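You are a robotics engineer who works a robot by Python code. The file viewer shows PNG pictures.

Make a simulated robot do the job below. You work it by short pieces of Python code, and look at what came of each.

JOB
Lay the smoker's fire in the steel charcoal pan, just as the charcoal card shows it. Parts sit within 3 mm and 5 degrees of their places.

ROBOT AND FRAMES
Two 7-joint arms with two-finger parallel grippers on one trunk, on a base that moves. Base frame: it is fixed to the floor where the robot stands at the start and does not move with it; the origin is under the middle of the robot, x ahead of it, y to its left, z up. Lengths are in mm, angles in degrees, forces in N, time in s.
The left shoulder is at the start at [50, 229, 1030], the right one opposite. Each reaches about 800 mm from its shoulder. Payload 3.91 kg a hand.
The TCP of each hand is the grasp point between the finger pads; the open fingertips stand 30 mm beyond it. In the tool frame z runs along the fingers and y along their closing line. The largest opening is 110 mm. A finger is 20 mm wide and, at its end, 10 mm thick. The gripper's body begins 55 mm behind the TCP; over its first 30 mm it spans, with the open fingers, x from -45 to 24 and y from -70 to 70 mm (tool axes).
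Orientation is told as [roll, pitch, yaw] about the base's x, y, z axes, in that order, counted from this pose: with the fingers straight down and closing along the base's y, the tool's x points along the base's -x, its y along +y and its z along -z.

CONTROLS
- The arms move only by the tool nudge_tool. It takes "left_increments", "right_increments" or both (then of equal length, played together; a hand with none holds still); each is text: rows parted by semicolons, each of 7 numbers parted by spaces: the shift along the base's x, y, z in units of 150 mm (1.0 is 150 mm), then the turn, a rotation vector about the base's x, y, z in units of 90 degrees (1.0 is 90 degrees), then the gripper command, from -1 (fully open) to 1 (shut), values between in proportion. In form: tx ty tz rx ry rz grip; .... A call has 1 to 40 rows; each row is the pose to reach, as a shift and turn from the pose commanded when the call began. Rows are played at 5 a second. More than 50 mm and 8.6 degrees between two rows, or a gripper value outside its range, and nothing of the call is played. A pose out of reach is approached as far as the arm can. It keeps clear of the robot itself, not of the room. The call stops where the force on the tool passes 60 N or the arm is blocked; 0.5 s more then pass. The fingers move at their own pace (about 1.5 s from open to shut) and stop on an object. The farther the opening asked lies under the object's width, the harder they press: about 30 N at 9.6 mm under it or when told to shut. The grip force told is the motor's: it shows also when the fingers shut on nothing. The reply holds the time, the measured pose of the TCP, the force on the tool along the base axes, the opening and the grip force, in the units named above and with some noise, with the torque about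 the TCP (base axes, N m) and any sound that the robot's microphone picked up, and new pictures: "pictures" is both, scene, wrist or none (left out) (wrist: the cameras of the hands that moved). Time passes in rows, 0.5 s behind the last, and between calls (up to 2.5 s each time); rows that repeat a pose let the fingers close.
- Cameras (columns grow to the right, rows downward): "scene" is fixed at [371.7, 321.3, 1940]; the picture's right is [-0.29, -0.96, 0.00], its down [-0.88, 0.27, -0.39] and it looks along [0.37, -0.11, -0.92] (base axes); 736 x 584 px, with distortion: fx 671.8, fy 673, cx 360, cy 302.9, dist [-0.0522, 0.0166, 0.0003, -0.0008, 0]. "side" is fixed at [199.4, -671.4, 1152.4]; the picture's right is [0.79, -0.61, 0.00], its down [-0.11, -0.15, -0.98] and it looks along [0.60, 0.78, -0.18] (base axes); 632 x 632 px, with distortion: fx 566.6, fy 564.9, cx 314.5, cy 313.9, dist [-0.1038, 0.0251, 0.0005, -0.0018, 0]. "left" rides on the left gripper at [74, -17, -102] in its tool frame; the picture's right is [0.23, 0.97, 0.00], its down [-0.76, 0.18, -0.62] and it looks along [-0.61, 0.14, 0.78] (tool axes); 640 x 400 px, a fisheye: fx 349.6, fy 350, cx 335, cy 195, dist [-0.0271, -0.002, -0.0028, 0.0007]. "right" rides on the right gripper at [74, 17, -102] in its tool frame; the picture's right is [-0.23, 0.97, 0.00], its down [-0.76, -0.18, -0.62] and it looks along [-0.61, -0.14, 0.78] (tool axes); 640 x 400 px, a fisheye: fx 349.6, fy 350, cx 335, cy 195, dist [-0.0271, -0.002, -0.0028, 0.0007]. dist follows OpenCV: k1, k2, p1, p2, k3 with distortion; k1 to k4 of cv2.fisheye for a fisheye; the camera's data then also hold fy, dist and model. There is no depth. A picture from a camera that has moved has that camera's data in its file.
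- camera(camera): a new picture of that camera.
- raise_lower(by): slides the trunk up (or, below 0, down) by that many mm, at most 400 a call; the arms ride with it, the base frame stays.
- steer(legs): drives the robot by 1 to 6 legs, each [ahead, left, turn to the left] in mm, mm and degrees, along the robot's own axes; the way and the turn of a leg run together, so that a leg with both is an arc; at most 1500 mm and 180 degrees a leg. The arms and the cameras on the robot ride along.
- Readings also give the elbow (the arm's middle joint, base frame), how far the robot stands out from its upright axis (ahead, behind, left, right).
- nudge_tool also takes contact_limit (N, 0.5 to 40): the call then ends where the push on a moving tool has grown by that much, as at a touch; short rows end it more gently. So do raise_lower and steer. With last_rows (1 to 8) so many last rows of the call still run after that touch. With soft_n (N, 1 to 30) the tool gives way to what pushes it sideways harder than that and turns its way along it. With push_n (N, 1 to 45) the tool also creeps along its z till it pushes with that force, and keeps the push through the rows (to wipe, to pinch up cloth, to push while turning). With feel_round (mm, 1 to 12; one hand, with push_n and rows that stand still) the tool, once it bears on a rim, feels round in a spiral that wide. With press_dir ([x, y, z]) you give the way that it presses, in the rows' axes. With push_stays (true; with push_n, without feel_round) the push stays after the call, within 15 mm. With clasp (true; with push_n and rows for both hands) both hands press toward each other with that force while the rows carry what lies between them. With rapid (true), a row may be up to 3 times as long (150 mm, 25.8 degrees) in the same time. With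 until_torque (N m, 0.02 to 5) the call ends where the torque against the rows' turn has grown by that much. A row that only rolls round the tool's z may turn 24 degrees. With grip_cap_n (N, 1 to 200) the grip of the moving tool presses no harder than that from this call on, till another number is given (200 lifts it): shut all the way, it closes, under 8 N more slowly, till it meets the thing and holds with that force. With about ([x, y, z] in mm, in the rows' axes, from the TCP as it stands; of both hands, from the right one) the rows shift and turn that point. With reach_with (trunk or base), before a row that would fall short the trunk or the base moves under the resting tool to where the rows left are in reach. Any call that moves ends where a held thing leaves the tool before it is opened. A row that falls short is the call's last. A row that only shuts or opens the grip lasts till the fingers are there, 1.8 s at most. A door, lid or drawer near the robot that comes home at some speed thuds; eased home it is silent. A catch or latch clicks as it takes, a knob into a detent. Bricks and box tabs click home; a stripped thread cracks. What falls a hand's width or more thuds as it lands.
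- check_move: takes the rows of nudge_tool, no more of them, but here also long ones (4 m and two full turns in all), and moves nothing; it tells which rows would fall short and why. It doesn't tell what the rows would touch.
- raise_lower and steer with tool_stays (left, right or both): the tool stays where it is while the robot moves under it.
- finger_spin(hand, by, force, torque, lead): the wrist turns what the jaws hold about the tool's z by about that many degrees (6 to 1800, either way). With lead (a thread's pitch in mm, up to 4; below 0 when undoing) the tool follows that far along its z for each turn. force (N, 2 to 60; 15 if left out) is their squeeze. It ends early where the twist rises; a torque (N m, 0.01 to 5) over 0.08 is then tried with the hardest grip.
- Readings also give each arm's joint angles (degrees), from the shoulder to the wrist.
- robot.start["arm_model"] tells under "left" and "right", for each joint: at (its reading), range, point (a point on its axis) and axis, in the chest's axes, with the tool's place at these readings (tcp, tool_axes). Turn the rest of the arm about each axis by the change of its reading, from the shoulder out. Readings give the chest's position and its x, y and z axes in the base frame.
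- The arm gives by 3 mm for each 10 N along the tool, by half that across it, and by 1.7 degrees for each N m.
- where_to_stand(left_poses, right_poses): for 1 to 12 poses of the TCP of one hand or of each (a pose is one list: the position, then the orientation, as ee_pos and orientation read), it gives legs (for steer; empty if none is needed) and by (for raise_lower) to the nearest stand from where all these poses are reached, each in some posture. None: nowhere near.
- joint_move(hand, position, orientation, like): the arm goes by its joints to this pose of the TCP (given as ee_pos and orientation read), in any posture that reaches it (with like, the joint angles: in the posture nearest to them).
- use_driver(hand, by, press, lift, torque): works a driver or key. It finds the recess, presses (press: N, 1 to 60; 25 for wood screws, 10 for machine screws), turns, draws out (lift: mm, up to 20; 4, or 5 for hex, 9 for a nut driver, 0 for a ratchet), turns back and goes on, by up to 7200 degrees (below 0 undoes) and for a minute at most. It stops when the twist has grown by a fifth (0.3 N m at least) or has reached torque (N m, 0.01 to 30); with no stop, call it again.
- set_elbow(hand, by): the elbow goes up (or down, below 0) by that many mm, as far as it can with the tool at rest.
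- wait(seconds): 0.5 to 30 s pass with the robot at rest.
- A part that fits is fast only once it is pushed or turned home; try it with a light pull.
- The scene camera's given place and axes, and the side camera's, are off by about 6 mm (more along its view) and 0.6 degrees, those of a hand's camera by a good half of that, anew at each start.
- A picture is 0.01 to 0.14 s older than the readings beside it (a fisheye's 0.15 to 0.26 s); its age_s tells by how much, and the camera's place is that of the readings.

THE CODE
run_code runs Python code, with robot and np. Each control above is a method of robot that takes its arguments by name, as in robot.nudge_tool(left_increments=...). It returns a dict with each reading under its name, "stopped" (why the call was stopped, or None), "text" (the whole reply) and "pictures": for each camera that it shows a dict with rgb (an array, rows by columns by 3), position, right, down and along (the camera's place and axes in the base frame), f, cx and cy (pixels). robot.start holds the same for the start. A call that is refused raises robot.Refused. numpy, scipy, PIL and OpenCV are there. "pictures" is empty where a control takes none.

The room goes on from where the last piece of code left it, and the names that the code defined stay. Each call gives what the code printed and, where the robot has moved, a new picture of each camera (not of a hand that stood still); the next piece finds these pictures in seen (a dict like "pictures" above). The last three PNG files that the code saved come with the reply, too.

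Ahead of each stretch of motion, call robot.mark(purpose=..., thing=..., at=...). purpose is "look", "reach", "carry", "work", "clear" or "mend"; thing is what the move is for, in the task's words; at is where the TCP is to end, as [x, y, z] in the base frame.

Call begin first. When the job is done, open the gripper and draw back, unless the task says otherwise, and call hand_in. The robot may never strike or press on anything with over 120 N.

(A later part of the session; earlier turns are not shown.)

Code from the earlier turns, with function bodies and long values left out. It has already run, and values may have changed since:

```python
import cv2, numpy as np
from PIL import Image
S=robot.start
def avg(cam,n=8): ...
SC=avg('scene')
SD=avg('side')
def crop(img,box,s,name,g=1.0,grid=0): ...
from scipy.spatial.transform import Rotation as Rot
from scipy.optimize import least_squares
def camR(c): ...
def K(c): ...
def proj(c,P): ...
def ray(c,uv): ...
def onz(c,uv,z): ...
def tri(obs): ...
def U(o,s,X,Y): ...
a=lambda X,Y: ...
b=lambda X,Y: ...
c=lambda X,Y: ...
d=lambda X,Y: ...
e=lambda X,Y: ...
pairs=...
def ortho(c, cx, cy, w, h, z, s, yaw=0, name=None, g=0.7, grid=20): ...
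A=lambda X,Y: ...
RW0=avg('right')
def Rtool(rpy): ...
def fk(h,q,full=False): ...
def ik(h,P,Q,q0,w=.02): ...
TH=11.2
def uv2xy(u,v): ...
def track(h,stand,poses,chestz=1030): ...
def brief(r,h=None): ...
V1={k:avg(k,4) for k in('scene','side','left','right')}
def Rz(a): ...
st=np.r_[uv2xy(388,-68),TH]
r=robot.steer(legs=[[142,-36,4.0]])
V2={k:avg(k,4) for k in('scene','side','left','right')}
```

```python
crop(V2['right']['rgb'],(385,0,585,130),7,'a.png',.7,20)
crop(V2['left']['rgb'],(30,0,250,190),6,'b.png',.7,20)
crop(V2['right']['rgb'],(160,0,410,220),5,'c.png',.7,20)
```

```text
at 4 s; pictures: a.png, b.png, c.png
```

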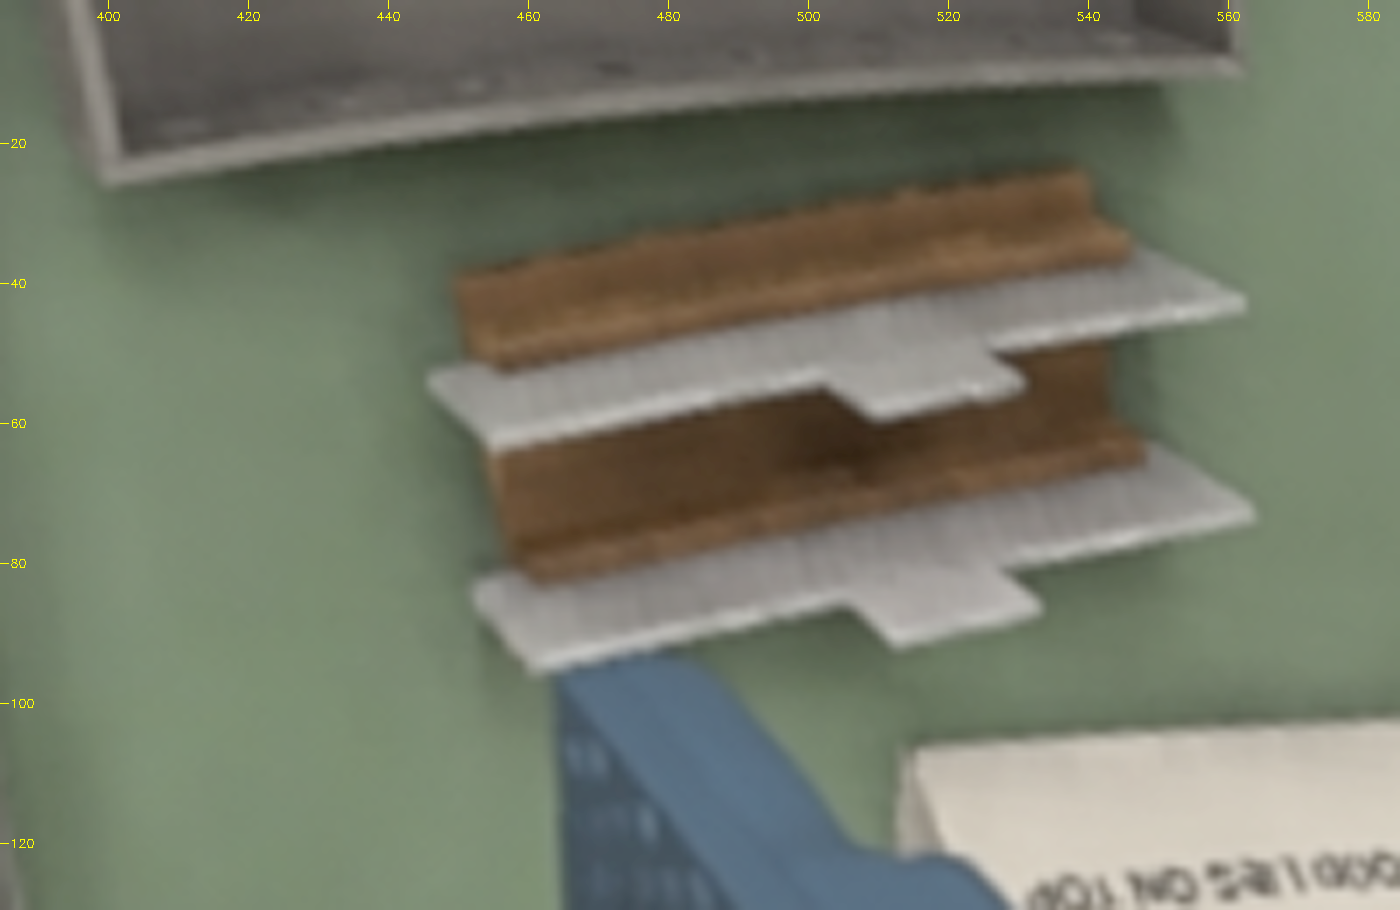

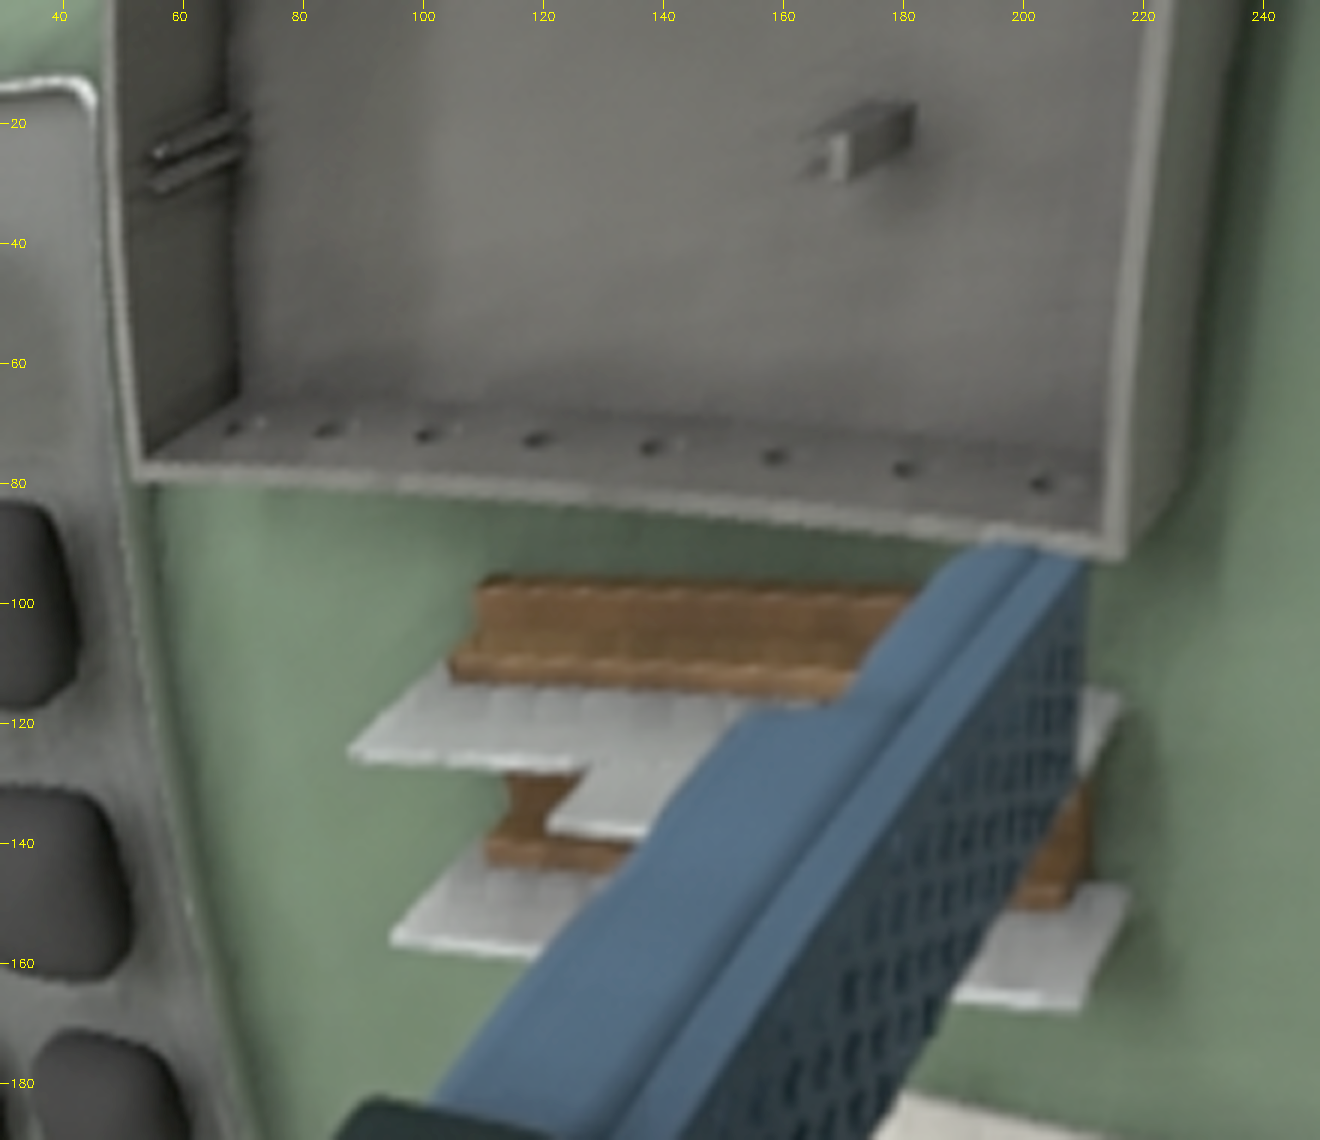

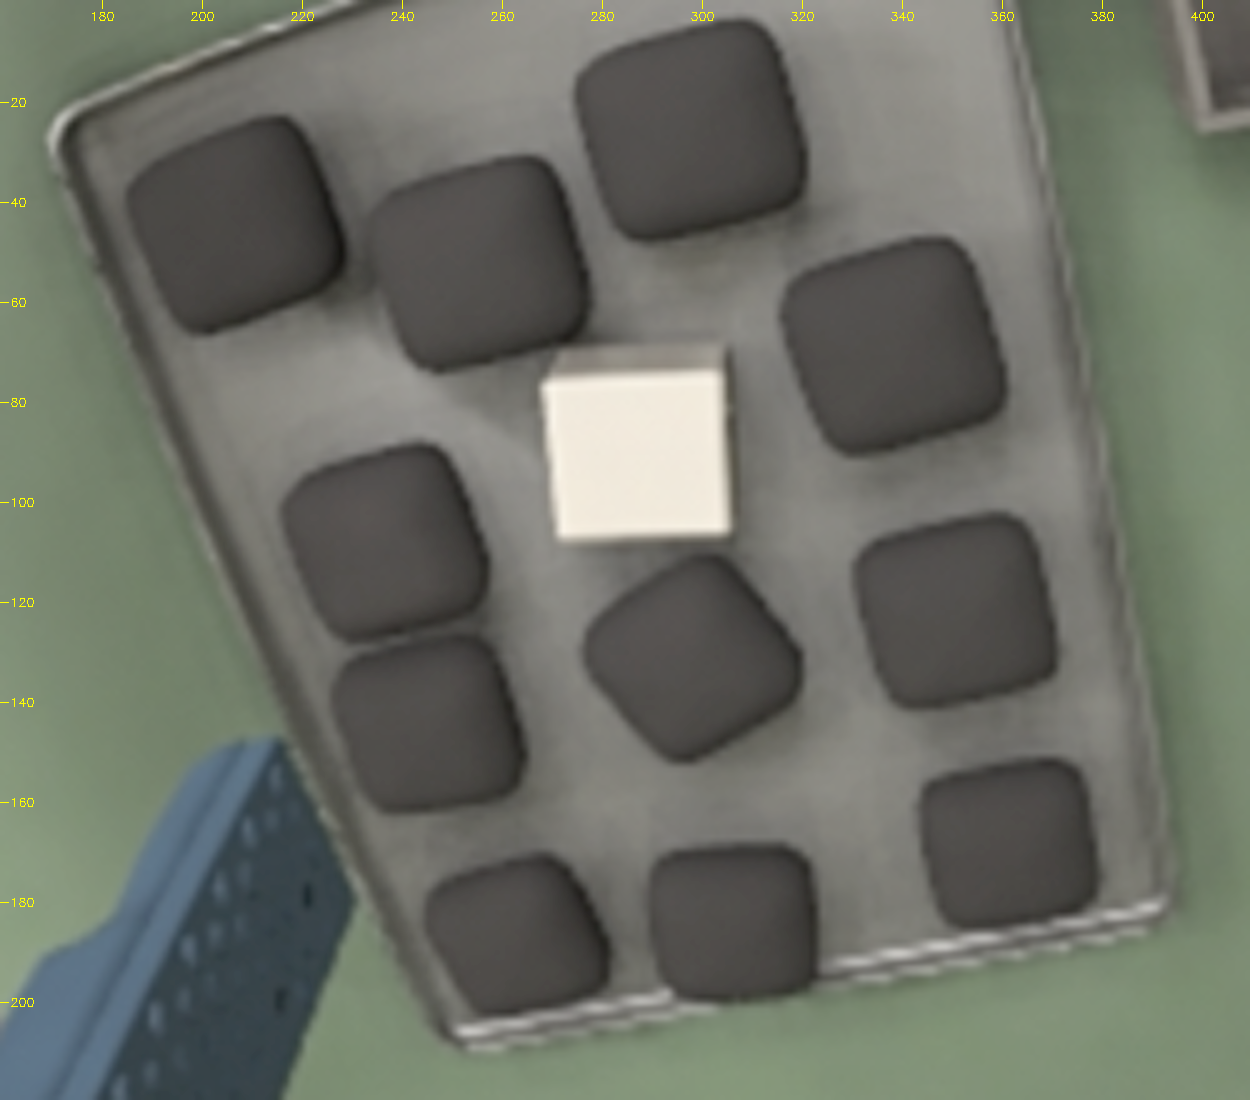

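```python
crop(V2['left']['rgb'],(335,0,585,200),5,'a.png',.7,20)
crop(V1['left']['rgb'],(320,50,545,260),5,'b.png',.7,20)
im=np.hstack([cv2.resize(V1['scene']['rgb'][240:310,490:550],None,fx=8,fy=8,interpolation=cv2.INTER_CUBIC),cv2.resize(V2['scene']['rgb'][150:220,440:500],None,fx=8,fy=8,interpolation=cv2.INTER_CUBIC),cv2.resize(V2['side']['rgb'][165:235,325:385],None,fx=8,fy=8,interpolation=cv2.INTER_CUBIC)])
Image.fromarray((255*(im/255.)**.6).astype(np.uint8)).save('c.png')
```

```text
at 4 s; pictures: a.png, b.png, c.png
```

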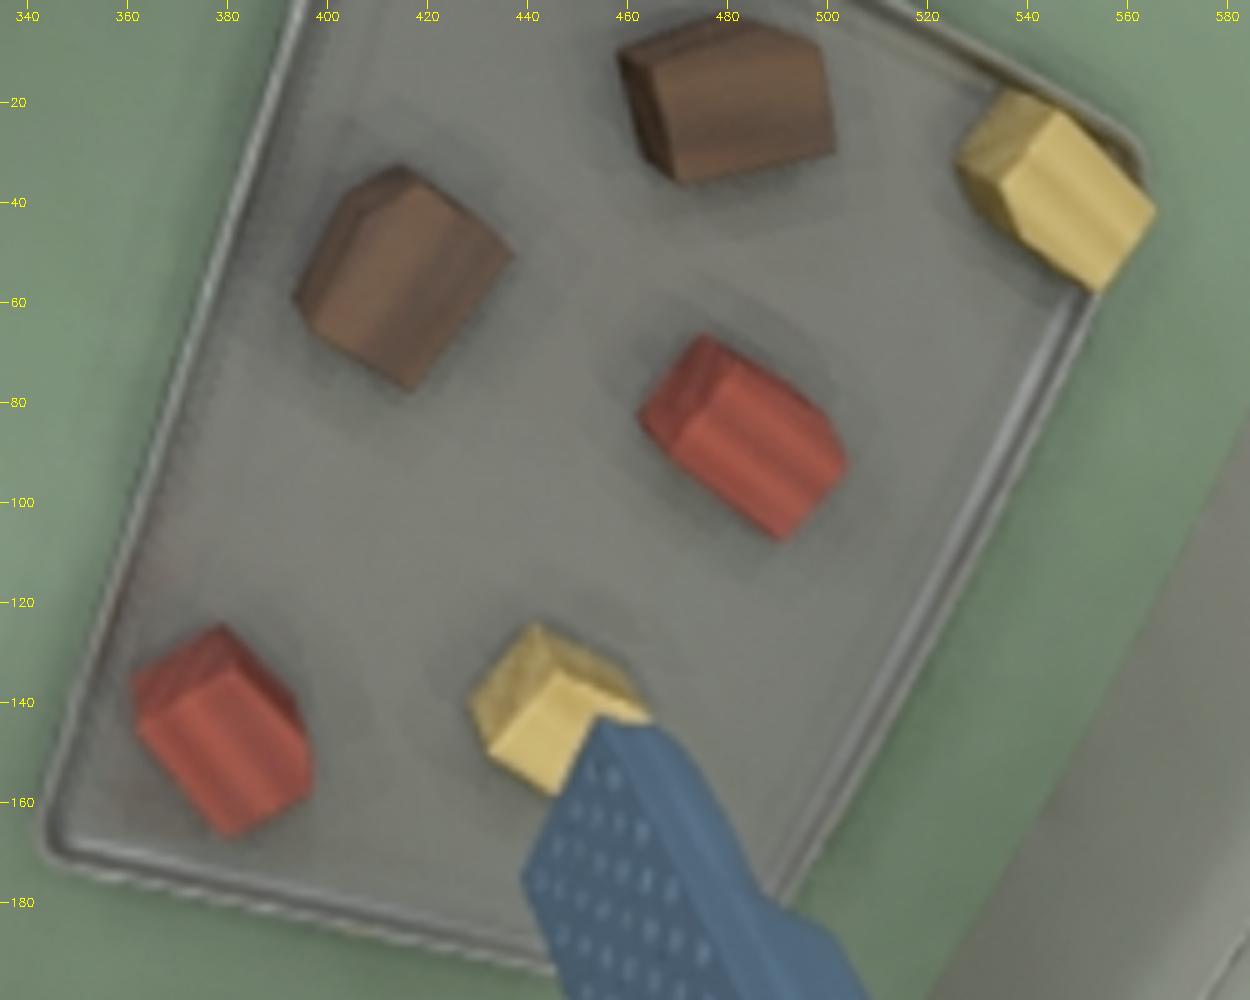

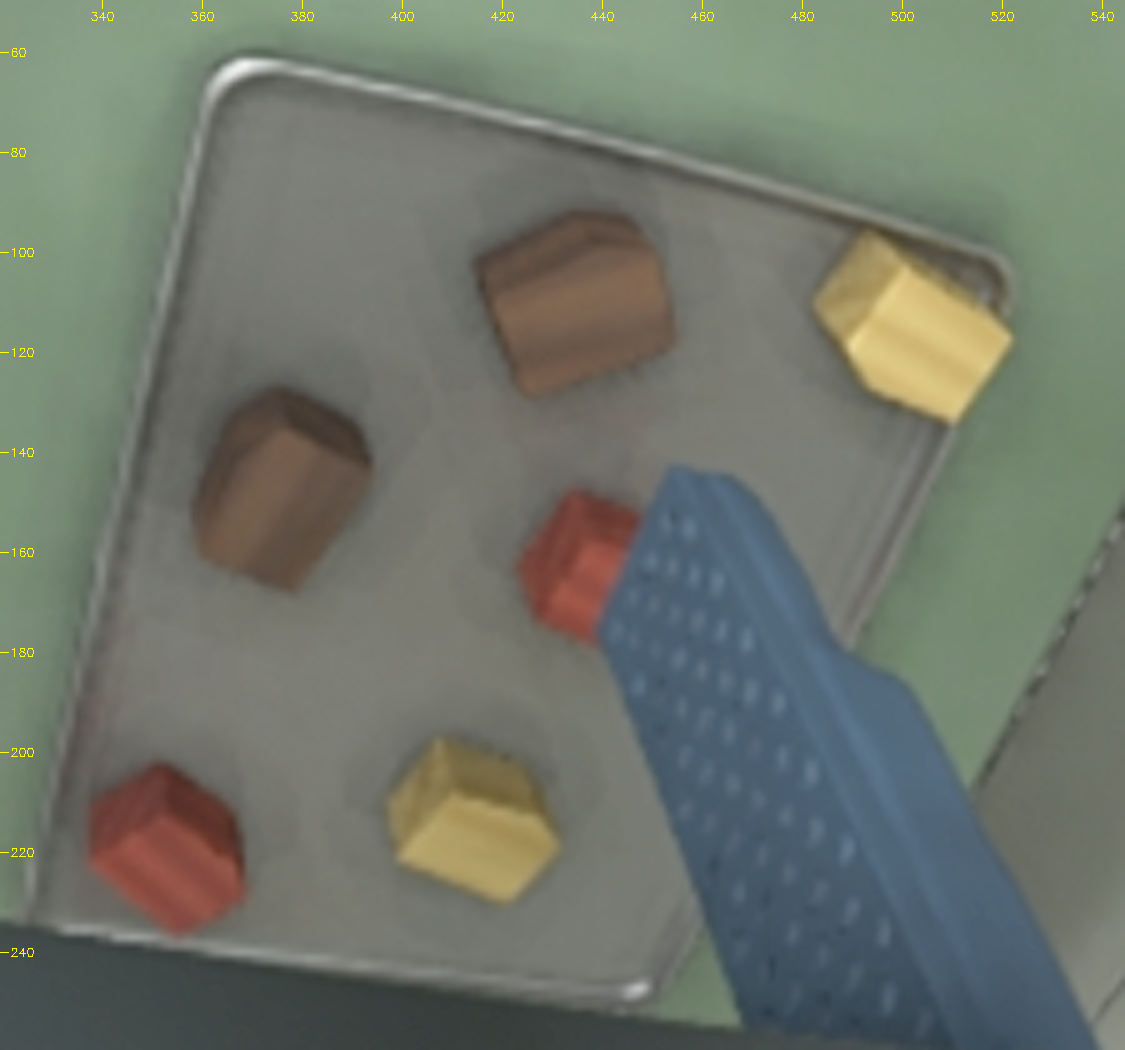

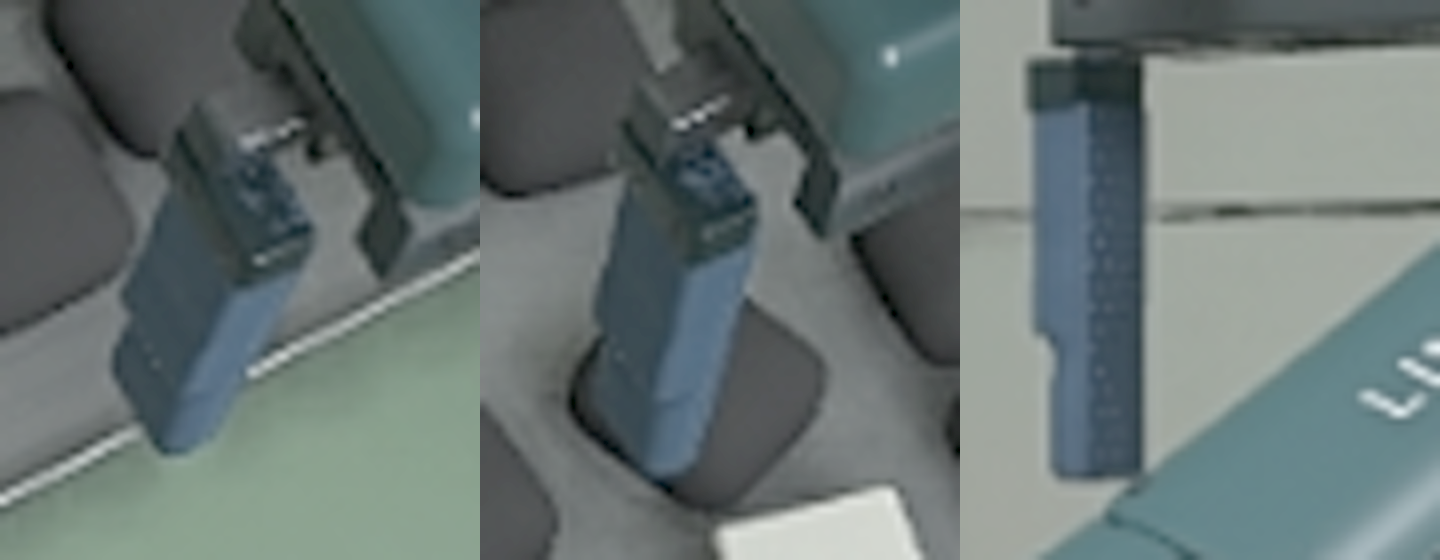

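```python
from scipy import ndimage as ndi
from scipy.spatial import ConvexHull
def adj(c,x):
    # x: 3 shifts along the camera's own axes (mm), 3 turns about them (deg)
    R=camR(c); d=dict(c); d['position']=c['position']+np.array(x[:3])@R
    R2=Rot.from_rotvec(np.radians(x[3:6])).as_matrix().T@R
    d['right'],d['down'],d['along']=R2; return d
def nomcam(h):
    sg=1 if h=='right' else -1
    al=np.array([-.607,-.1412*sg,.782]);al/=np.linalg.norm(al); ri=np.array([-.2266*sg,.974,0]);ri/=np.linalg.norm(ri)
    c=dict(S['pictures'][h]); c.update(position=np.array([74.3,17.3*sg,-101.7]),right=ri,down=np.cross(al,ri),along=al); return c
NOM={h:nomcam(h) for h in('left','right')}
def toolpose(c,h):
    n=NOM[h]; Q=camR(c).T@camR(n); return c['position']-Q@n['position'],Q
VIEWS={'sc':('scene',SC),'sd':('side',SD),'r1':('right',V1['right']),'l1':('left',V1['left']),'r2':('right',V2['right']),'l2':('left',V2['left'])}
OBS=[]
for k,(p,q) in pairs.items():
    if k in('fBR','postFar','postNear'): continue
    OBS+=[('sc',k,p),('sd',k,q)]
def add(v,o,s,**kw):
    for k,p in kw.items(): OBS.append((v,k,U(o,s,*p)))
add('r1',(370,0),5,panFR=(231,661),panFL=(952,486),nTL=(946,634),fTL=(948,756),nTR=(466,793),fTR=(493,911))
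add('r1',(185,60),5,L_NR=(591,571),L_NL=(747,562),L_FL=(761,686),L_FR=(610,693))
add('l1',(0,15),5,panNR=(203,163),panFR=(343,803),panFL=(1057,886),panNL=(1020,100),panNLb=(1086,62),L_NR=(67,812),L_NL=(148,835),L_FL=(166,937),L_FR=(85,900))
add('r2',(385,0),7,panFR=(100,186),panFL=(1246,75),nTR=(492,451),nTL=(1249,308),ntabR=(875,422),ntabL=(1028,388),fTR=(535,675),fTL=(1259,518),ftabR=(896,648),ftabL=(1046,611))
add('r2',(160,0),5,L_NR=(542,379),L_NL=(724,368),L_FL=(734,535),L_FR=(557,542))
add('l2',(30,0),6,panFR=(133,482),panFL=(1128,560),nTR=(347,755),ntabR=(547,830),fTR=(390,944),fTL=(1080,1010))
# wood corners
add('sc',(105,330),5,w1=(322,953),w2=(305,870),w3=(600,663),w4=(532,762),w5=(699,433),w6=(625,450),w7=(503,153))
add('l1',(320,50),5,w2=(953,424),w1=(1015,341),w3=(527,400),w4=(678,345),w5=(197,557),w6=(295,596))
add('l2',(335,0),5,w2=(1100,292),w1=(1159,210),w3=(680,187),w4=(838,151),w5=(313,345),w6=(410,394),w7=(228,841))
FING=[('right',[10,55,30],U((370,0),5,471,484)),('right',[-10,55,30],U((370,0),5,481,672)),('right',[10,-55,30],U((160,0),5,281,738)),('right',[-10,-55,30],U((160,0),5,357,897)),
('left',[10,-55,30],U((0,15),5,1058,392)),('left',[-10,-55,30],U((0,15),5,1047,578)),('left',[10,55,30],U((320,50),5,672,465)),('left',[-10,55,30],U((320,50),5,597,627))]
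for h,p,uv in FING: print(h,p,proj(NOM[h],p)[0],uv)
def tp(c,h,p): P,Q=toolpose(c,h); return P+Q@np.array(p)
FIX=[('sd',tp(V2['right'],'right',[10,55,30]),U((325,165),8,1090-960,478)),('sd',tp(V2['right'],'right',[-10,55,30]),U((325,165),8,1143-960,472)),
('sd',tp(RW0,'right',[-10,55,30]),U((85,90),7,277,1000)),('sd',tp(RW0,'right',[10,55,30]),U((85,90),7,150,1004)),
('sc',tp(V1['right'],'right',[10,60,30]),U((490,240),8,185,455)),('sc',tp(V2['right'],'right',[10,60,30]),U((440,150),8,670-480,477)),
('sc',tp(RW0,'right',[0,65,30]),U((625,370),8,127,720))]
for v,P,uv in FIX: print(v,proj(VIEWS[v][1],P)[0],uv)
names=sorted({o[1] for o in OBS}); CN=['scene','side','left','right']; WV=['r1','l1','r2','l2']
X0={k:tri([(VIEWS[v][1],uv) for v,kk,uv in OBS if kk==k])[0] for k in names}
def unpack(x):
    M={c:x[6*i:6*i+6] for i,c in enumerate(CN)}; o=24
    D={v:x[o+6*i:o+6*i+6] for i,v in enumerate(WV)}; o+=6*len(WV)
    return M,D,{k:x[o+3*i:o+3*i+3] for i,k in enumerate(names)}
def res(x):
    M,D,Pn=unpack(x); C={v:adj(adj(c,D[v]) if v in D else c,M[n]) for v,(n,c) in VIEWS.items()}
    r=[(proj(C[v],Pn[k])[0]-uv)/.5 for v,k,uv in OBS]
    r+=[(proj(adj(NOM[h],M[h]),p)[0]-uv)/1. for h,p,uv in FING]
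    r+=[(proj(C[v],P)[0]-uv)/1. for v,P,uv in FIX]
    for c in CN:
        s=1 if c in('scene','side') else .55
        r.append(M[c]/np.array([3.5,3.5,6,.35,.35,.35])/s)
    r+=[D[v]/np.array([.5,.5,.5,.05,.05,.05]) for v in WV]
    z=[Pn[k][2] for k in('panFL','panFR','panNL','panNR')]; r.append((z-np.mean(z))/.5)
    z=[Pn[k][2] for k in('L_FL','L_FR','L_NL','L_NR')]; r.append((z-np.mean(z))/.5)
    return np.concatenate(r)
sol=least_squares(res,np.r_[np.zeros(24+24),np.concatenate([X0[k] for k in names])],loss='soft_l1')
M,D,Pn=unpack(sol.x); print(M);print(D)
for k in names: print(k,Pn[k],X0[k])
rr=res(sol.x); n=len(OBS)
print([(o[0],o[1],(rr[2*i:2*i+2]*.5).round(1).tolist()) for i,o in enumerate(OBS) if np.abs(rr[2*i:2*i+2]).max()>2])
print(rr[2*n:2*n+30])
```

```text
right [10, 55, 30] [456.79 100.42] [463.7  96.3]
right [-10, 55, 30] [458.92 140.44] [465.7 133.9]
right [10, -55, 30] [213.18 150.69] [215.7 147.1]
right [-10, -55, 30] [229.5  184.59] [230.9 178.9]
left [10, -55, 30] [213.21 100.42] [211.1  92.9]
left [-10, -55, 30] [211.08 140.44] [208.9 130.1]
left [10, 55, 30] [456.82 150.69] [453.9 142.5]
left [-10, 55, 30] [440.5  184.59] [438.9 174.9]
sd [339.97 222.51] [340.75 224.25]
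sd [347.61 222.31] [347.38 223.5 ]
sd [123.43 229.71] [124.07 232.36]
sd [105.21 230.3 ] [105.93 232.93]
sc [517.9  293.98] [512.62 296.38]
sc [468.2 205.9] [463.25 209.12]
sc [644.68 459.3 ] [640.38 459.5 ]
{'scene': array([ 1.89,  0.22, -3.92,  0.19,  0.15,  0.09]), 'side': array([-0.76,  0.16, -2.14,  0.14,  0.03,  0.22]), 'left': array([ 1.01,  4.13, -0.27, -0.03,  0.05, -0.  ]), 'right': array([-1.96,  1.95,  2.9 ,  0.11, -0.05, -0.09])}
{'r1': array([ 0.04,  0.04,  0.02,  0.  ,  0.01, -0.  ]), 'l1': array([ 0.05, -0.05, -0.03,  0.01,  0.02, -0.01]), 'r2': array([-0.09, -0.1 , -0.12,  0.01, -0.01, -0.  ]), 'l2': array([-0.17,  0.2 , -0.13, -0.01, -0.02,  0.01])}
L_FL [922.06 -64.83 847.27] [920.62 -63.01 846.02]
L_FR [ 920.71 -110.55  847.35] [ 919.02 -108.61  846.31]
L_NL [876.85 -63.83 846.73] [876.31 -62.02 843.98]
L_NR [ 876.43 -109.3   846.97] [ 875.81 -107.13  845.08]
fTL [853.65 287.25 863.88] [852.45 289.85 862.01]
fTR [899.24 132.37 865.25] [898.   134.86 863.55]
ftabL [871.85 225.22 885.17] [872.78 230.24 880.9 ]
ftabR [881.45 194.35 885.46] [882.24 199.16 881.22]
nTL [811.17 275.05 863.73] [811.5  280.41 860.3 ]
nTR [856.63 119.54 865.  ] [855.11 122.06 863.69]
ntabL [829.98 213.   884.68] [830.52 217.84 880.6 ]
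ntabR [838.85 181.86 886.43] [837.29 183.92 884.54]
panFL [765.56 271.91 857.83] [763.63 272.88 856.74]
panFR [814.75  50.82 858.47] [812.28  52.53 857.88]
panNL [581.98 230.85 858.17] [581.66 231.52 854.8 ]
panNLb [582.19 231.27 817.82] [581.36 232.01 814.49]
panNR [630.96  11.17 858.35] [629.93  12.7  856.46]
w1 [546.77 578.37 842.96] [545.14 583.2  831.91]
w2 [572.74 578.1  841.13] [571.69 583.68 828.94]
w3 [609.8  475.64 843.7 ] [609.3  478.23 832.33]
w4 [584.48 502.   842.41] [583.92 505.98 829.96]
w5 [675.79 426.71 839.37] [677.52 429.16 825.97]
w6 [676.83 450.87 840.18] [678.45 454.08 826.37]
w7 [789.06 468.2  841.65] [797.31 475.73 816.35]
[('l1', 'L_NR', [-0.5, -1.9]), ('r2', 'panFR', [1.2, -0.1]), ('sc', 'w3', [-1.0, 0.0]), ('l2', 'w5', [-0.5, -1.6])]
[-0.24 -0.92 -0.4   2.29 -0.15 -1.14  1.02  1.9   0.5  -1.53  0.43  1.41  0.09 -0.83 -0.9   1.07 -1.07 -0.27 -0.08  0.24  0.06 -0.38  0.06 -0.29  1.3  -0.52
  1.16 -0.83 -0.17  0.62]
at 4 s; pictures: none, as the robot has not moved
```

```python
def cal(name,c): return adj(c,M[name])
CAM={v:cal(n,adj(c,D[v]) if v in D else c) for v,(n,c) in VIEWS.items()}
def sq(t,e): return np.sign(t)*np.abs(t)**e
def pillow(sh,th,ph):
    a,c,n,m=sh
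    # th: heading of the point in plan, ph: elevation in the scaled profile
    rp=(np.abs(np.cos(th))**n+np.abs(np.sin(th))**n)**(-1/n)
    rv=(np.abs(np.cos(ph))**m+np.abs(np.sin(ph))**m)**(-1/m)
    return np.c_[a*rp*np.cos(th)*rv*np.cos(ph),a*rp*np.sin(th)*rv*np.cos(ph),c*rv*np.sin(ph)]
TT,PP=[x.ravel() for x in np.meshgrid(np.linspace(0,2*np.pi,144,endpoint=False),np.linspace(-1.5,1.5,61))]
def lum(c,sig=0.5):
    return ndi.gaussian_filter(c['rgb'].astype(np.float32).mean(2),sig)
def samp(G,uv): return ndi.map_coordinates(G,[uv[...,1],uv[...,0]],order=3,mode='nearest',prefilter=False)
def spl(G): return ndi.spline_filter(G,3)
def findedge(Gs,uv,nr,rng,sign=1,thr=2):
    ts=np.arange(-rng-.5,rng+.51,.1); Q=uv[:,None,:]+ts[None,:,None]*nr[:,None,:]
    I=samp(Gs,Q); g=(I[:,10:]-I[:,:-10]); g=np.abs(g) if sign==0 else g*sign; tt=ts[5:-5]
    i=g.argmax(1); ok=(g.max(1)>thr)&(i>0)&(i<len(tt)-1)
    return uv+tt[i][:,None]*nr,ok,g.max(1)
def contour(c,P,N=72):
    d=P-c['position']; w=d.mean(0); w/=np.linalg.norm(w); e1=np.cross(w,[.3,.5,.1]); e1/=np.linalg.norm(e1); e2=np.cross(w,e1)
    q=np.c_[d@e1,d@e2]/(d@w)[:,None]; h=ConvexHull(q).vertices
    uv=proj(c,P[h]); L=np.r_[0,np.cumsum(np.linalg.norm(np.roll(uv,-1,0)-uv,axis=1))]
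    s=np.linspace(0,L[-1],N,endpoint=False); k=np.searchsorted(L,s,side='right')-1; f=(s-L[k])/(L[k+1]-L[k]); k2=(k+1)%len(h)
    t=uv[k2]-uv[k]; nr=np.c_[t[:,1],-t[:,0]]; nr/=np.linalg.norm(nr,axis=1)[:,None]
    p=uv[k]+t*f[:,None]
    if np.mean(np.sum((p-p.mean(0))*nr,1))<0: nr=-nr
    return h[k],h[k2],f,p,nr
def inside(uv,poly): return np.array([cv2.pointPolygonTest(poly.astype(np.float32),(float(a),float(b)),True) for a,b in uv])
B={'a':[1030,14,8],'b':[1056,-69,0],'c':[1059,-137,17],'d':[953,-1,13],'e':[965,-74,32],'f':[982,-152,8],'g':[923,-155,11],'h':[876,-16,18],'i':[816,-63,11],'j':[847,-119,10],'k':[829,-183,16]}
B={k:np.array([v[0]-3,v[1]-4,v[2]],float) for k,v in B.items()}
sh=np.array([25.5,14,4.5,2.6]); zb=834.
GS={v:spl(lum(CAM[v])) for v in('sc','sd','r1','r2')}
def bpts(b,sh,z,th=TT,ph=PP): return pillow(sh,th,ph)@Rz(b[2]).T+[b[0],b[1],z]
keys=list(B); vs=['sc','sd','r1','r2']; dv={v:np.zeros(3) for v in vs}
for it,rng in enumerate([3,2.5,2,1.5,1.2,1.2]):
    E=[]
    for v in vs:
        c=CAM[v]; cons={k:contour(c,bpts(B[k],sh,zb)) for k in keys}
        Lh=cv2.convexHull(proj(c,np.r_[[Pn[q] for q in('L_FL','L_FR','L_NR','L_NL')],[Pn[q]-[0,0,27] for q in('L_FL','L_FR','L_NR','L_NL')]]).astype(np.float32))[:,0]
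        for k in keys:
            i1,i2,f,p,nr=cons[k]; e,ok,g=findedge(GS[v],p+dv[v][:2],nr,rng,1,3)
            for k2 in keys:
                if k2!=k: ok&=inside(p,cons[k2][3])<-2
            ok&=inside(p,Lh)<-2
            if v=='r1': ok&=p[:,1]<228
            if ok.sum()>8: E.append((v,k,i1[ok],i2[ok],f[ok],e[ok],nr[ok]))
    def res(x):
        sh=x[:4];z=x[4];r=[]
        for v,k,i1,i2,f,e,nr in E:
            b=x[17+3*keys.index(k):][:3]; d=x[5+3*vs.index(v):][:3]
            P=bpts(b,sh,z,TT[i1],PP[i1])*(1-f[:,None])+bpts(b,sh,z,TT[i2],PP[i2])*f[:,None]
            r.append(np.sum((proj(CAM[v],P)+d[:2]-e)*nr,1)+d[2])
        r.append(x[5:17]*np.tile([2,2,6],4))
        return np.concatenate(r)
    s=least_squares(res,np.r_[sh,zb,np.concatenate([dv[v] for v in vs]),np.concatenate([B[k] for k in keys])],loss='soft_l1',f_scale=.3)
    sh=s.x[:4];zb=s.x[4];dv={v:s.x[5+3*i:8+3*i] for i,v in enumerate(vs)};B={k:s.x[17+3*i:20+3*i] for i,k in enumerate(keys)}
    print(sh,zb,np.median(np.abs(s.fun)))
print(dv);print(B)
def overlay(c,polys,box,s,name,g=.7,closed=True):
    x0,y0,x1,y1=box; im=cv2.resize(c['rgb'][y0:y1,x0:x1],None,fx=s,fy=s,interpolation=cv2.INTER_CUBIC); im=np.ascontiguousarray((255*(im/255.)**g).astype(np.uint8))
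    for p in polys:
        for q in (p-[x0,y0]+.5)*s: cv2.circle(im,(int(q[0]),int(q[1])),1,(255,0,0),-1)
    if name: Image.fromarray(im).save(name)
    return im
_=overlay(CAM['sd'],[contour(CAM['sd'],bpts(B[k],sh,zb))[3] for k in keys],(360,355,545,455),7,'a.png')
_=overlay(CAM['r2'],[contour(CAM['r2'],bpts(B[k],sh,zb))[3] for k in keys],(170,0,400,210),5,'b.png')
```

```text
code16:8: RuntimeWarning: overflow encountered in power
  rp=(np.abs(np.cos(th))**n+np.abs(np.sin(th))**n)**(-1/n)
code16:8: RuntimeWarning: divide by zero encountered in power
  rp=(np.abs(np.cos(th))**n+np.abs(np.sin(th))**n)**(-1/n)
code16:10: RuntimeWarning: invalid value encountered in multiply
  return np.c_[a*rp*np.cos(th)*rv*np.cos(ph),a*rp*np.sin(th)*rv*np.cos(ph),c*rv*np.sin(ph)]
code16:35: RuntimeWarning: invalid value encountered in matmul
  def bpts(b,sh,z,th=TT,ph=PP): return pillow(sh,th,ph)@Rz(b[2]).T+[b[0],b[1],z]
code16:9: RuntimeWarning: divide by zero encountered in power
  rv=(np.abs(np.cos(ph))**m+np.abs(np.sin(ph))**m)**(-1/m)
[25.99 16.46  4.26  2.54] 834.2268447439914 0.14359375082552592
[26.03 16.64  4.6   2.5 ] 834.440917780405 0.13034542066352958
[26.03 16.65  4.6   2.5 ] 834.4540887782331 0.1276390898003219
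[26.04 16.68  4.59  2.48] 834.5227645033428 0.12054804796458216
[26.04 16.65  4.6   2.49] 834.5560915376597 0.11781970933460784
[26.04 16.66  4.6   2.48] 834.5555674427077 0.11683458342399142
{'sc': array([-0.02,  0.3 ,  0.  ]), 'sd': array([-0.14, -0.64,  0.08]), 'r1': array([ 0.07,  0.34, -0.08]), 'r2': array([ 0.14, -0.03, -0.08])}
{'a': array([1030.11,    8.34,    9.96]), 'b': array([1056.68,  -75.23,    1.29]), 'c': array([1059.7 , -143.49,   15.22]), 'd': array([953.12,  -6.58,  12.69]), 'e': array([965.13, -79.64,  31.85]), 'f': array([ 982.49, -158.36,    6.92]), 'g': array([ 923.88, -161.3 ,   11.16]), 'h': array([876.22, -21.4 ,  15.8 ]), 'i': array([816.67, -68.63,  11.21]), 'j': array([ 847.3 , -124.8 ,    9.62]), 'k': array([ 828.77, -188.05,   12.94])}
at 4 s; pictures: a.png, b.png
```

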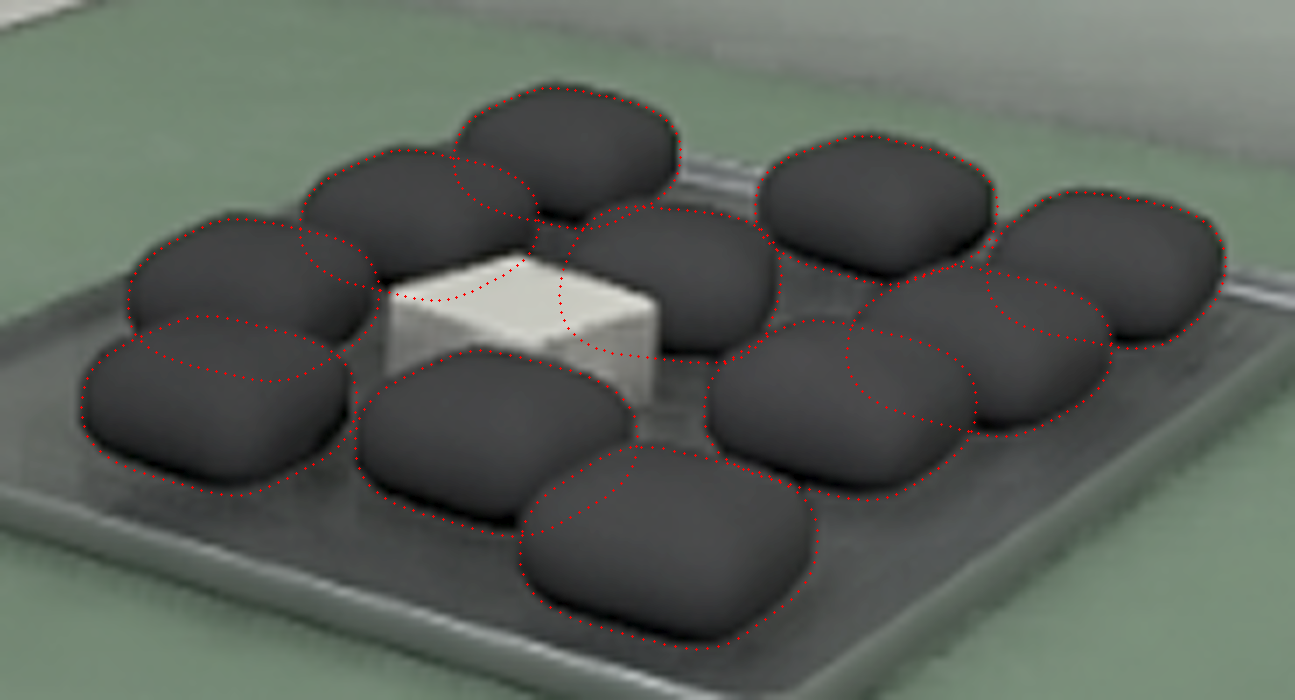

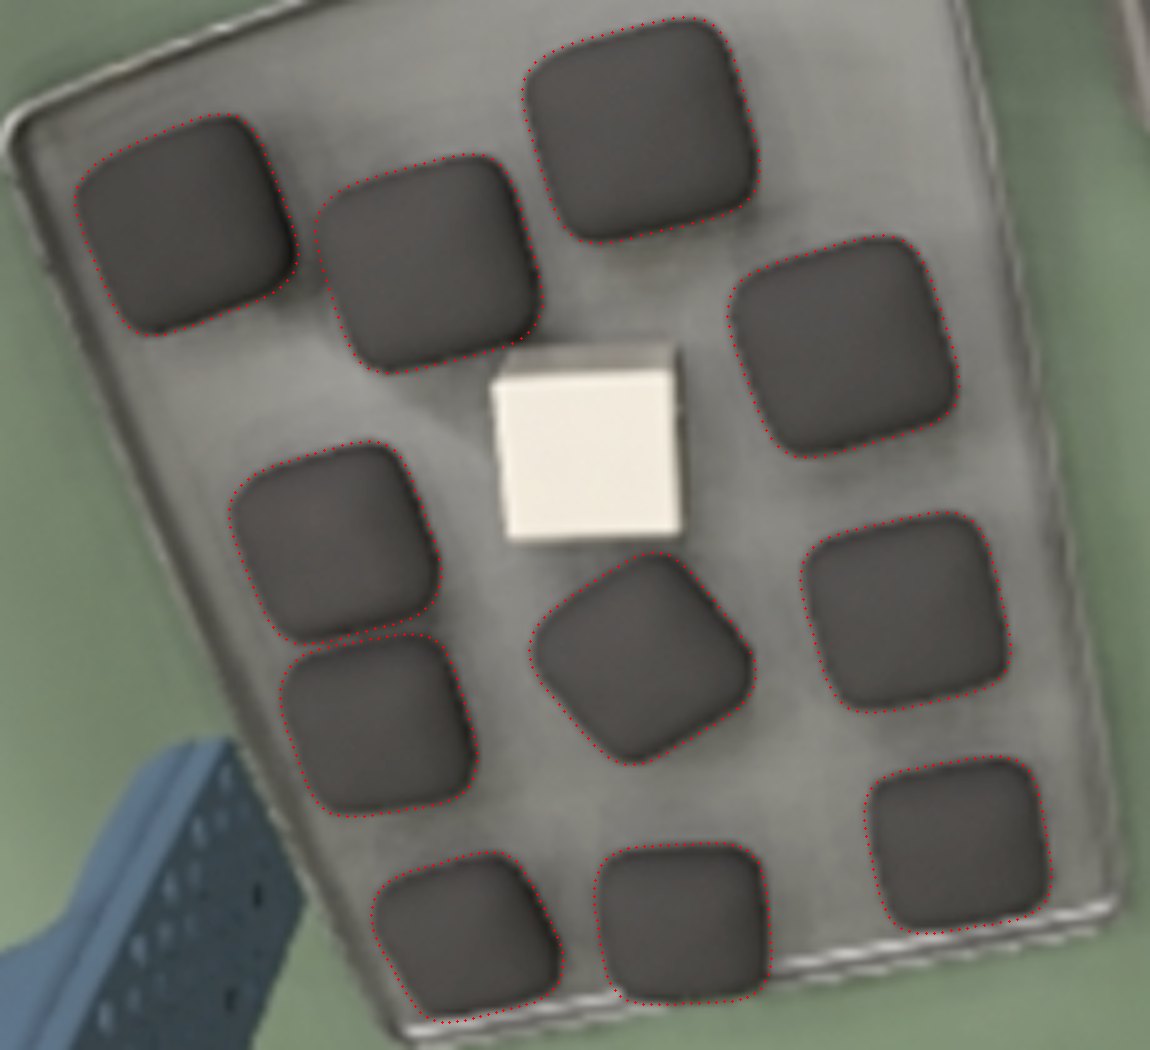

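```python
def box8(x0,x1,y0,y1,z0,z1): return np.array([[x,y,z] for x in(x0,x1) for y in(y0,y1) for z in(z0,z1)],float)
def dense_box(x0,x1,y0,y1,z0,z1,n=8):
    t=np.linspace(0,1,n); return np.array([[x,y,z0+(z1-z0)*s] for x in(x0,x1) for y in(y0,y1) for s in t])
BODY={'right':np.array([(90,400),(92,335),(104,292),(110,262),(230,255),(330,243),(440,226),(520,208),(555,195),(592,190),(612,215),(620,290),(640,330),(640,400)]),
      'left':np.array([(20,400),(25,330),(58,270),(52,240),(70,205),(88,178),(125,182),(135,195),(230,212),(330,232),(440,248),(520,256),(555,260),(580,320),(600,400)])}
def gmask(h,w,pad=3):
    m=np.zeros((400,640),np.uint8); c=adj(NOM[h],M[h]); cv2.fillPoly(m,[BODY[h].astype(np.int32)],1)
    for sg in(1,-1):
        for b in((-10.5,10.5,sg*w/2,sg*(w/2+10.5),-2,30),(-11.5,11.5,sg*w/2,sg*(w/2+17),-50,2),(-14,14,sg*(w/2-2),sg*(w/2+19),-62,-42)):
            cv2.fillConvexPoly(m,cv2.convexHull(proj(c,dense_box(*b)).round().astype(np.int32)),1)
    return cv2.dilate(m,np.ones((2*pad+1,2*pad+1),np.uint8))
def visible(c,uv,mask):
    Hh,Ww=c['rgb'].shape[:2]; ok=(uv[:,0]>4)&(uv[:,0]<Ww-5)&(uv[:,1]>4)&(uv[:,1]<Hh-5)
    if mask is not None:
        q=np.clip(uv.round().astype(int),0,[Ww-1,Hh-1]); ok&=mask[q[:,1],q[:,0]]==0
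    return ok
# rim centre line: a light ridge
def rimpts(dim,n=40):
    hx,hy=dim; t=np.linspace(-.93,.93,n); o=np.ones(n)
    P=np.r_[np.c_[hx*o,hy*t],np.c_[-hx*o,hy*t],np.c_[hx*t,hy*o],np.c_[hx*t,-hy*o]]
    N=np.repeat(np.array([[1,0],[-1,0],[0,1],[0,-1.]]),n,0); return np.c_[P,np.zeros(4*n)],np.c_[N,np.zeros(4*n)]
def panW(pan,P): return np.atleast_2d(P)@Rz(pan[3]).T+pan[:3]
def green(c,sig=.5):
    I=c['rgb'].astype(np.float32); return ndi.gaussian_filter(I[...,1]-(I[...,0]+I[...,2])/2,sig)
def imgnormal(c,P,N):
    Tn=np.cross(N,[0,0,1.]); p=proj(c,P); t=proj(c,P+Tn)-p; nr=np.c_[t[:,1],-t[:,0]]; nr/=np.linalg.norm(nr,axis=1)[:,None]
    s=np.sign(np.sum((proj(c,P+N)-p)*nr,1)); return p,nr*s[:,None]
def panedges(c,Gs,pan,dim,mask,rng):
    out=[]
    for off,sign in((2,-1),(-2,1)):
        P,N=rimpts(dim); Pl=P+N*off; Pw=panW(pan,Pl); Nw=N@Rz(pan[3]).T
        p,nr=imgnormal(c,Pw,Nw); e,ok,g=findedge(Gs,p,nr,rng,sign,3); ok&=visible(c,p,mask)
        ok&=~((Pl[:,0]<-80)&(Pl[:,1]>48))   # the red label
        out.append((off,np.where(ok)[0],e[ok],nr[ok]))
    return out
pan=np.array([698.3,141.2,858.2,12.5]); dim=np.array([92.,111.]); vs=['sc','r1','r2','l1','l2']
GS={v:spl(lum(CAM[v])) for v in vs}; MK={v:(None if v=='sc' else gmask(VIEWS[v][0],110)) for v in vs}; hw=2.
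for rng in(1.5,1.2,1):
    E={v:panedges(CAM[v],GS[v],pan,dim,MK[v],rng) for v in vs}
    def res(x,split=False):
        r={}
        for v in vs:
            P,N=rimpts(x[4:6]); r[v]=np.concatenate([np.sum((proj(CAM[v],panW(x[:4],P[i]+N[i]*np.sign(off)*x[6]))-e)*nr,1) for off,i,e,nr in E[v] if len(i)])
        return r if split else np.concatenate(list(r.values()))
    s=least_squares(res,np.r_[pan,dim,hw],loss='soft_l1',f_scale=.3); pan,dim,hw=s.x[:4],s.x[4:6],s.x[6]
    print(s.x,{v:(len(r),np.median(np.abs(r)).round(2)) for v,r in res(s.x,True).items()})
def panlines(c,pan,zf):
    P,N=rimpts(dim); return [proj(c,panW(pan,P+N*2)),proj(c,panW(pan,P-N*2)),proj(c,panW(pan,P-N*2+[0,0,zf]))]
_=overlay(CAM['l1'],panlines(CAM['l1'],pan,-37),(30,15,230,200),6,'a.png')
_=overlay(CAM['l2'],panlines(CAM['l2'],pan,-37),(30,0,250,110),6,'b.png')
print(((onz(CAM['l2'],[U((30,0),6,240,398)],821)-pan[:3])@Rz(pan[3])), [((onz(CAM['l1'],[U((0,15),5,412,718)],z)-pan[:3])@Rz(pan[3])) for z in(820,821,822)])
```

```text
[698.58 140.76 857.67  12.46  92.4  111.34   2.04] {'sc': (294, np.float64(0.27)), 'r1': (189, np.float64(0.21)), 'r2': (91, np.float64(0.12)), 'l1': (187, np.float64(0.16)), 'l2': (147, np.float64(0.31))}
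[698.58 140.76 857.67  12.46  92.38 111.33   2.03] {'sc': (294, np.float64(0.28)), 'r1': (189, np.float64(0.18)), 'r2': (91, np.float64(0.12)), 'l1': (186, np.float64(0.17)), 'l2': (147, np.float64(0.29))}
[698.58 140.76 857.67  12.46  92.39 111.33   2.03] {'sc': (294, np.float64(0.28)), 'r1': (189, np.float64(0.18)), 'r2': (91, np.float64(0.12)), 'l1': (186, np.float64(0.18)), 'l2': (147, np.float64(0.32))}
[[  91.04 -111.19  -36.67]] [array([[  90.87, -111.36,  -37.67]]), array([[  90.13, -110.4 ,  -36.67]]), array([[  89.39, -109.45,  -35.67]])]
at 4 s; pictures: a.png, b.png
```

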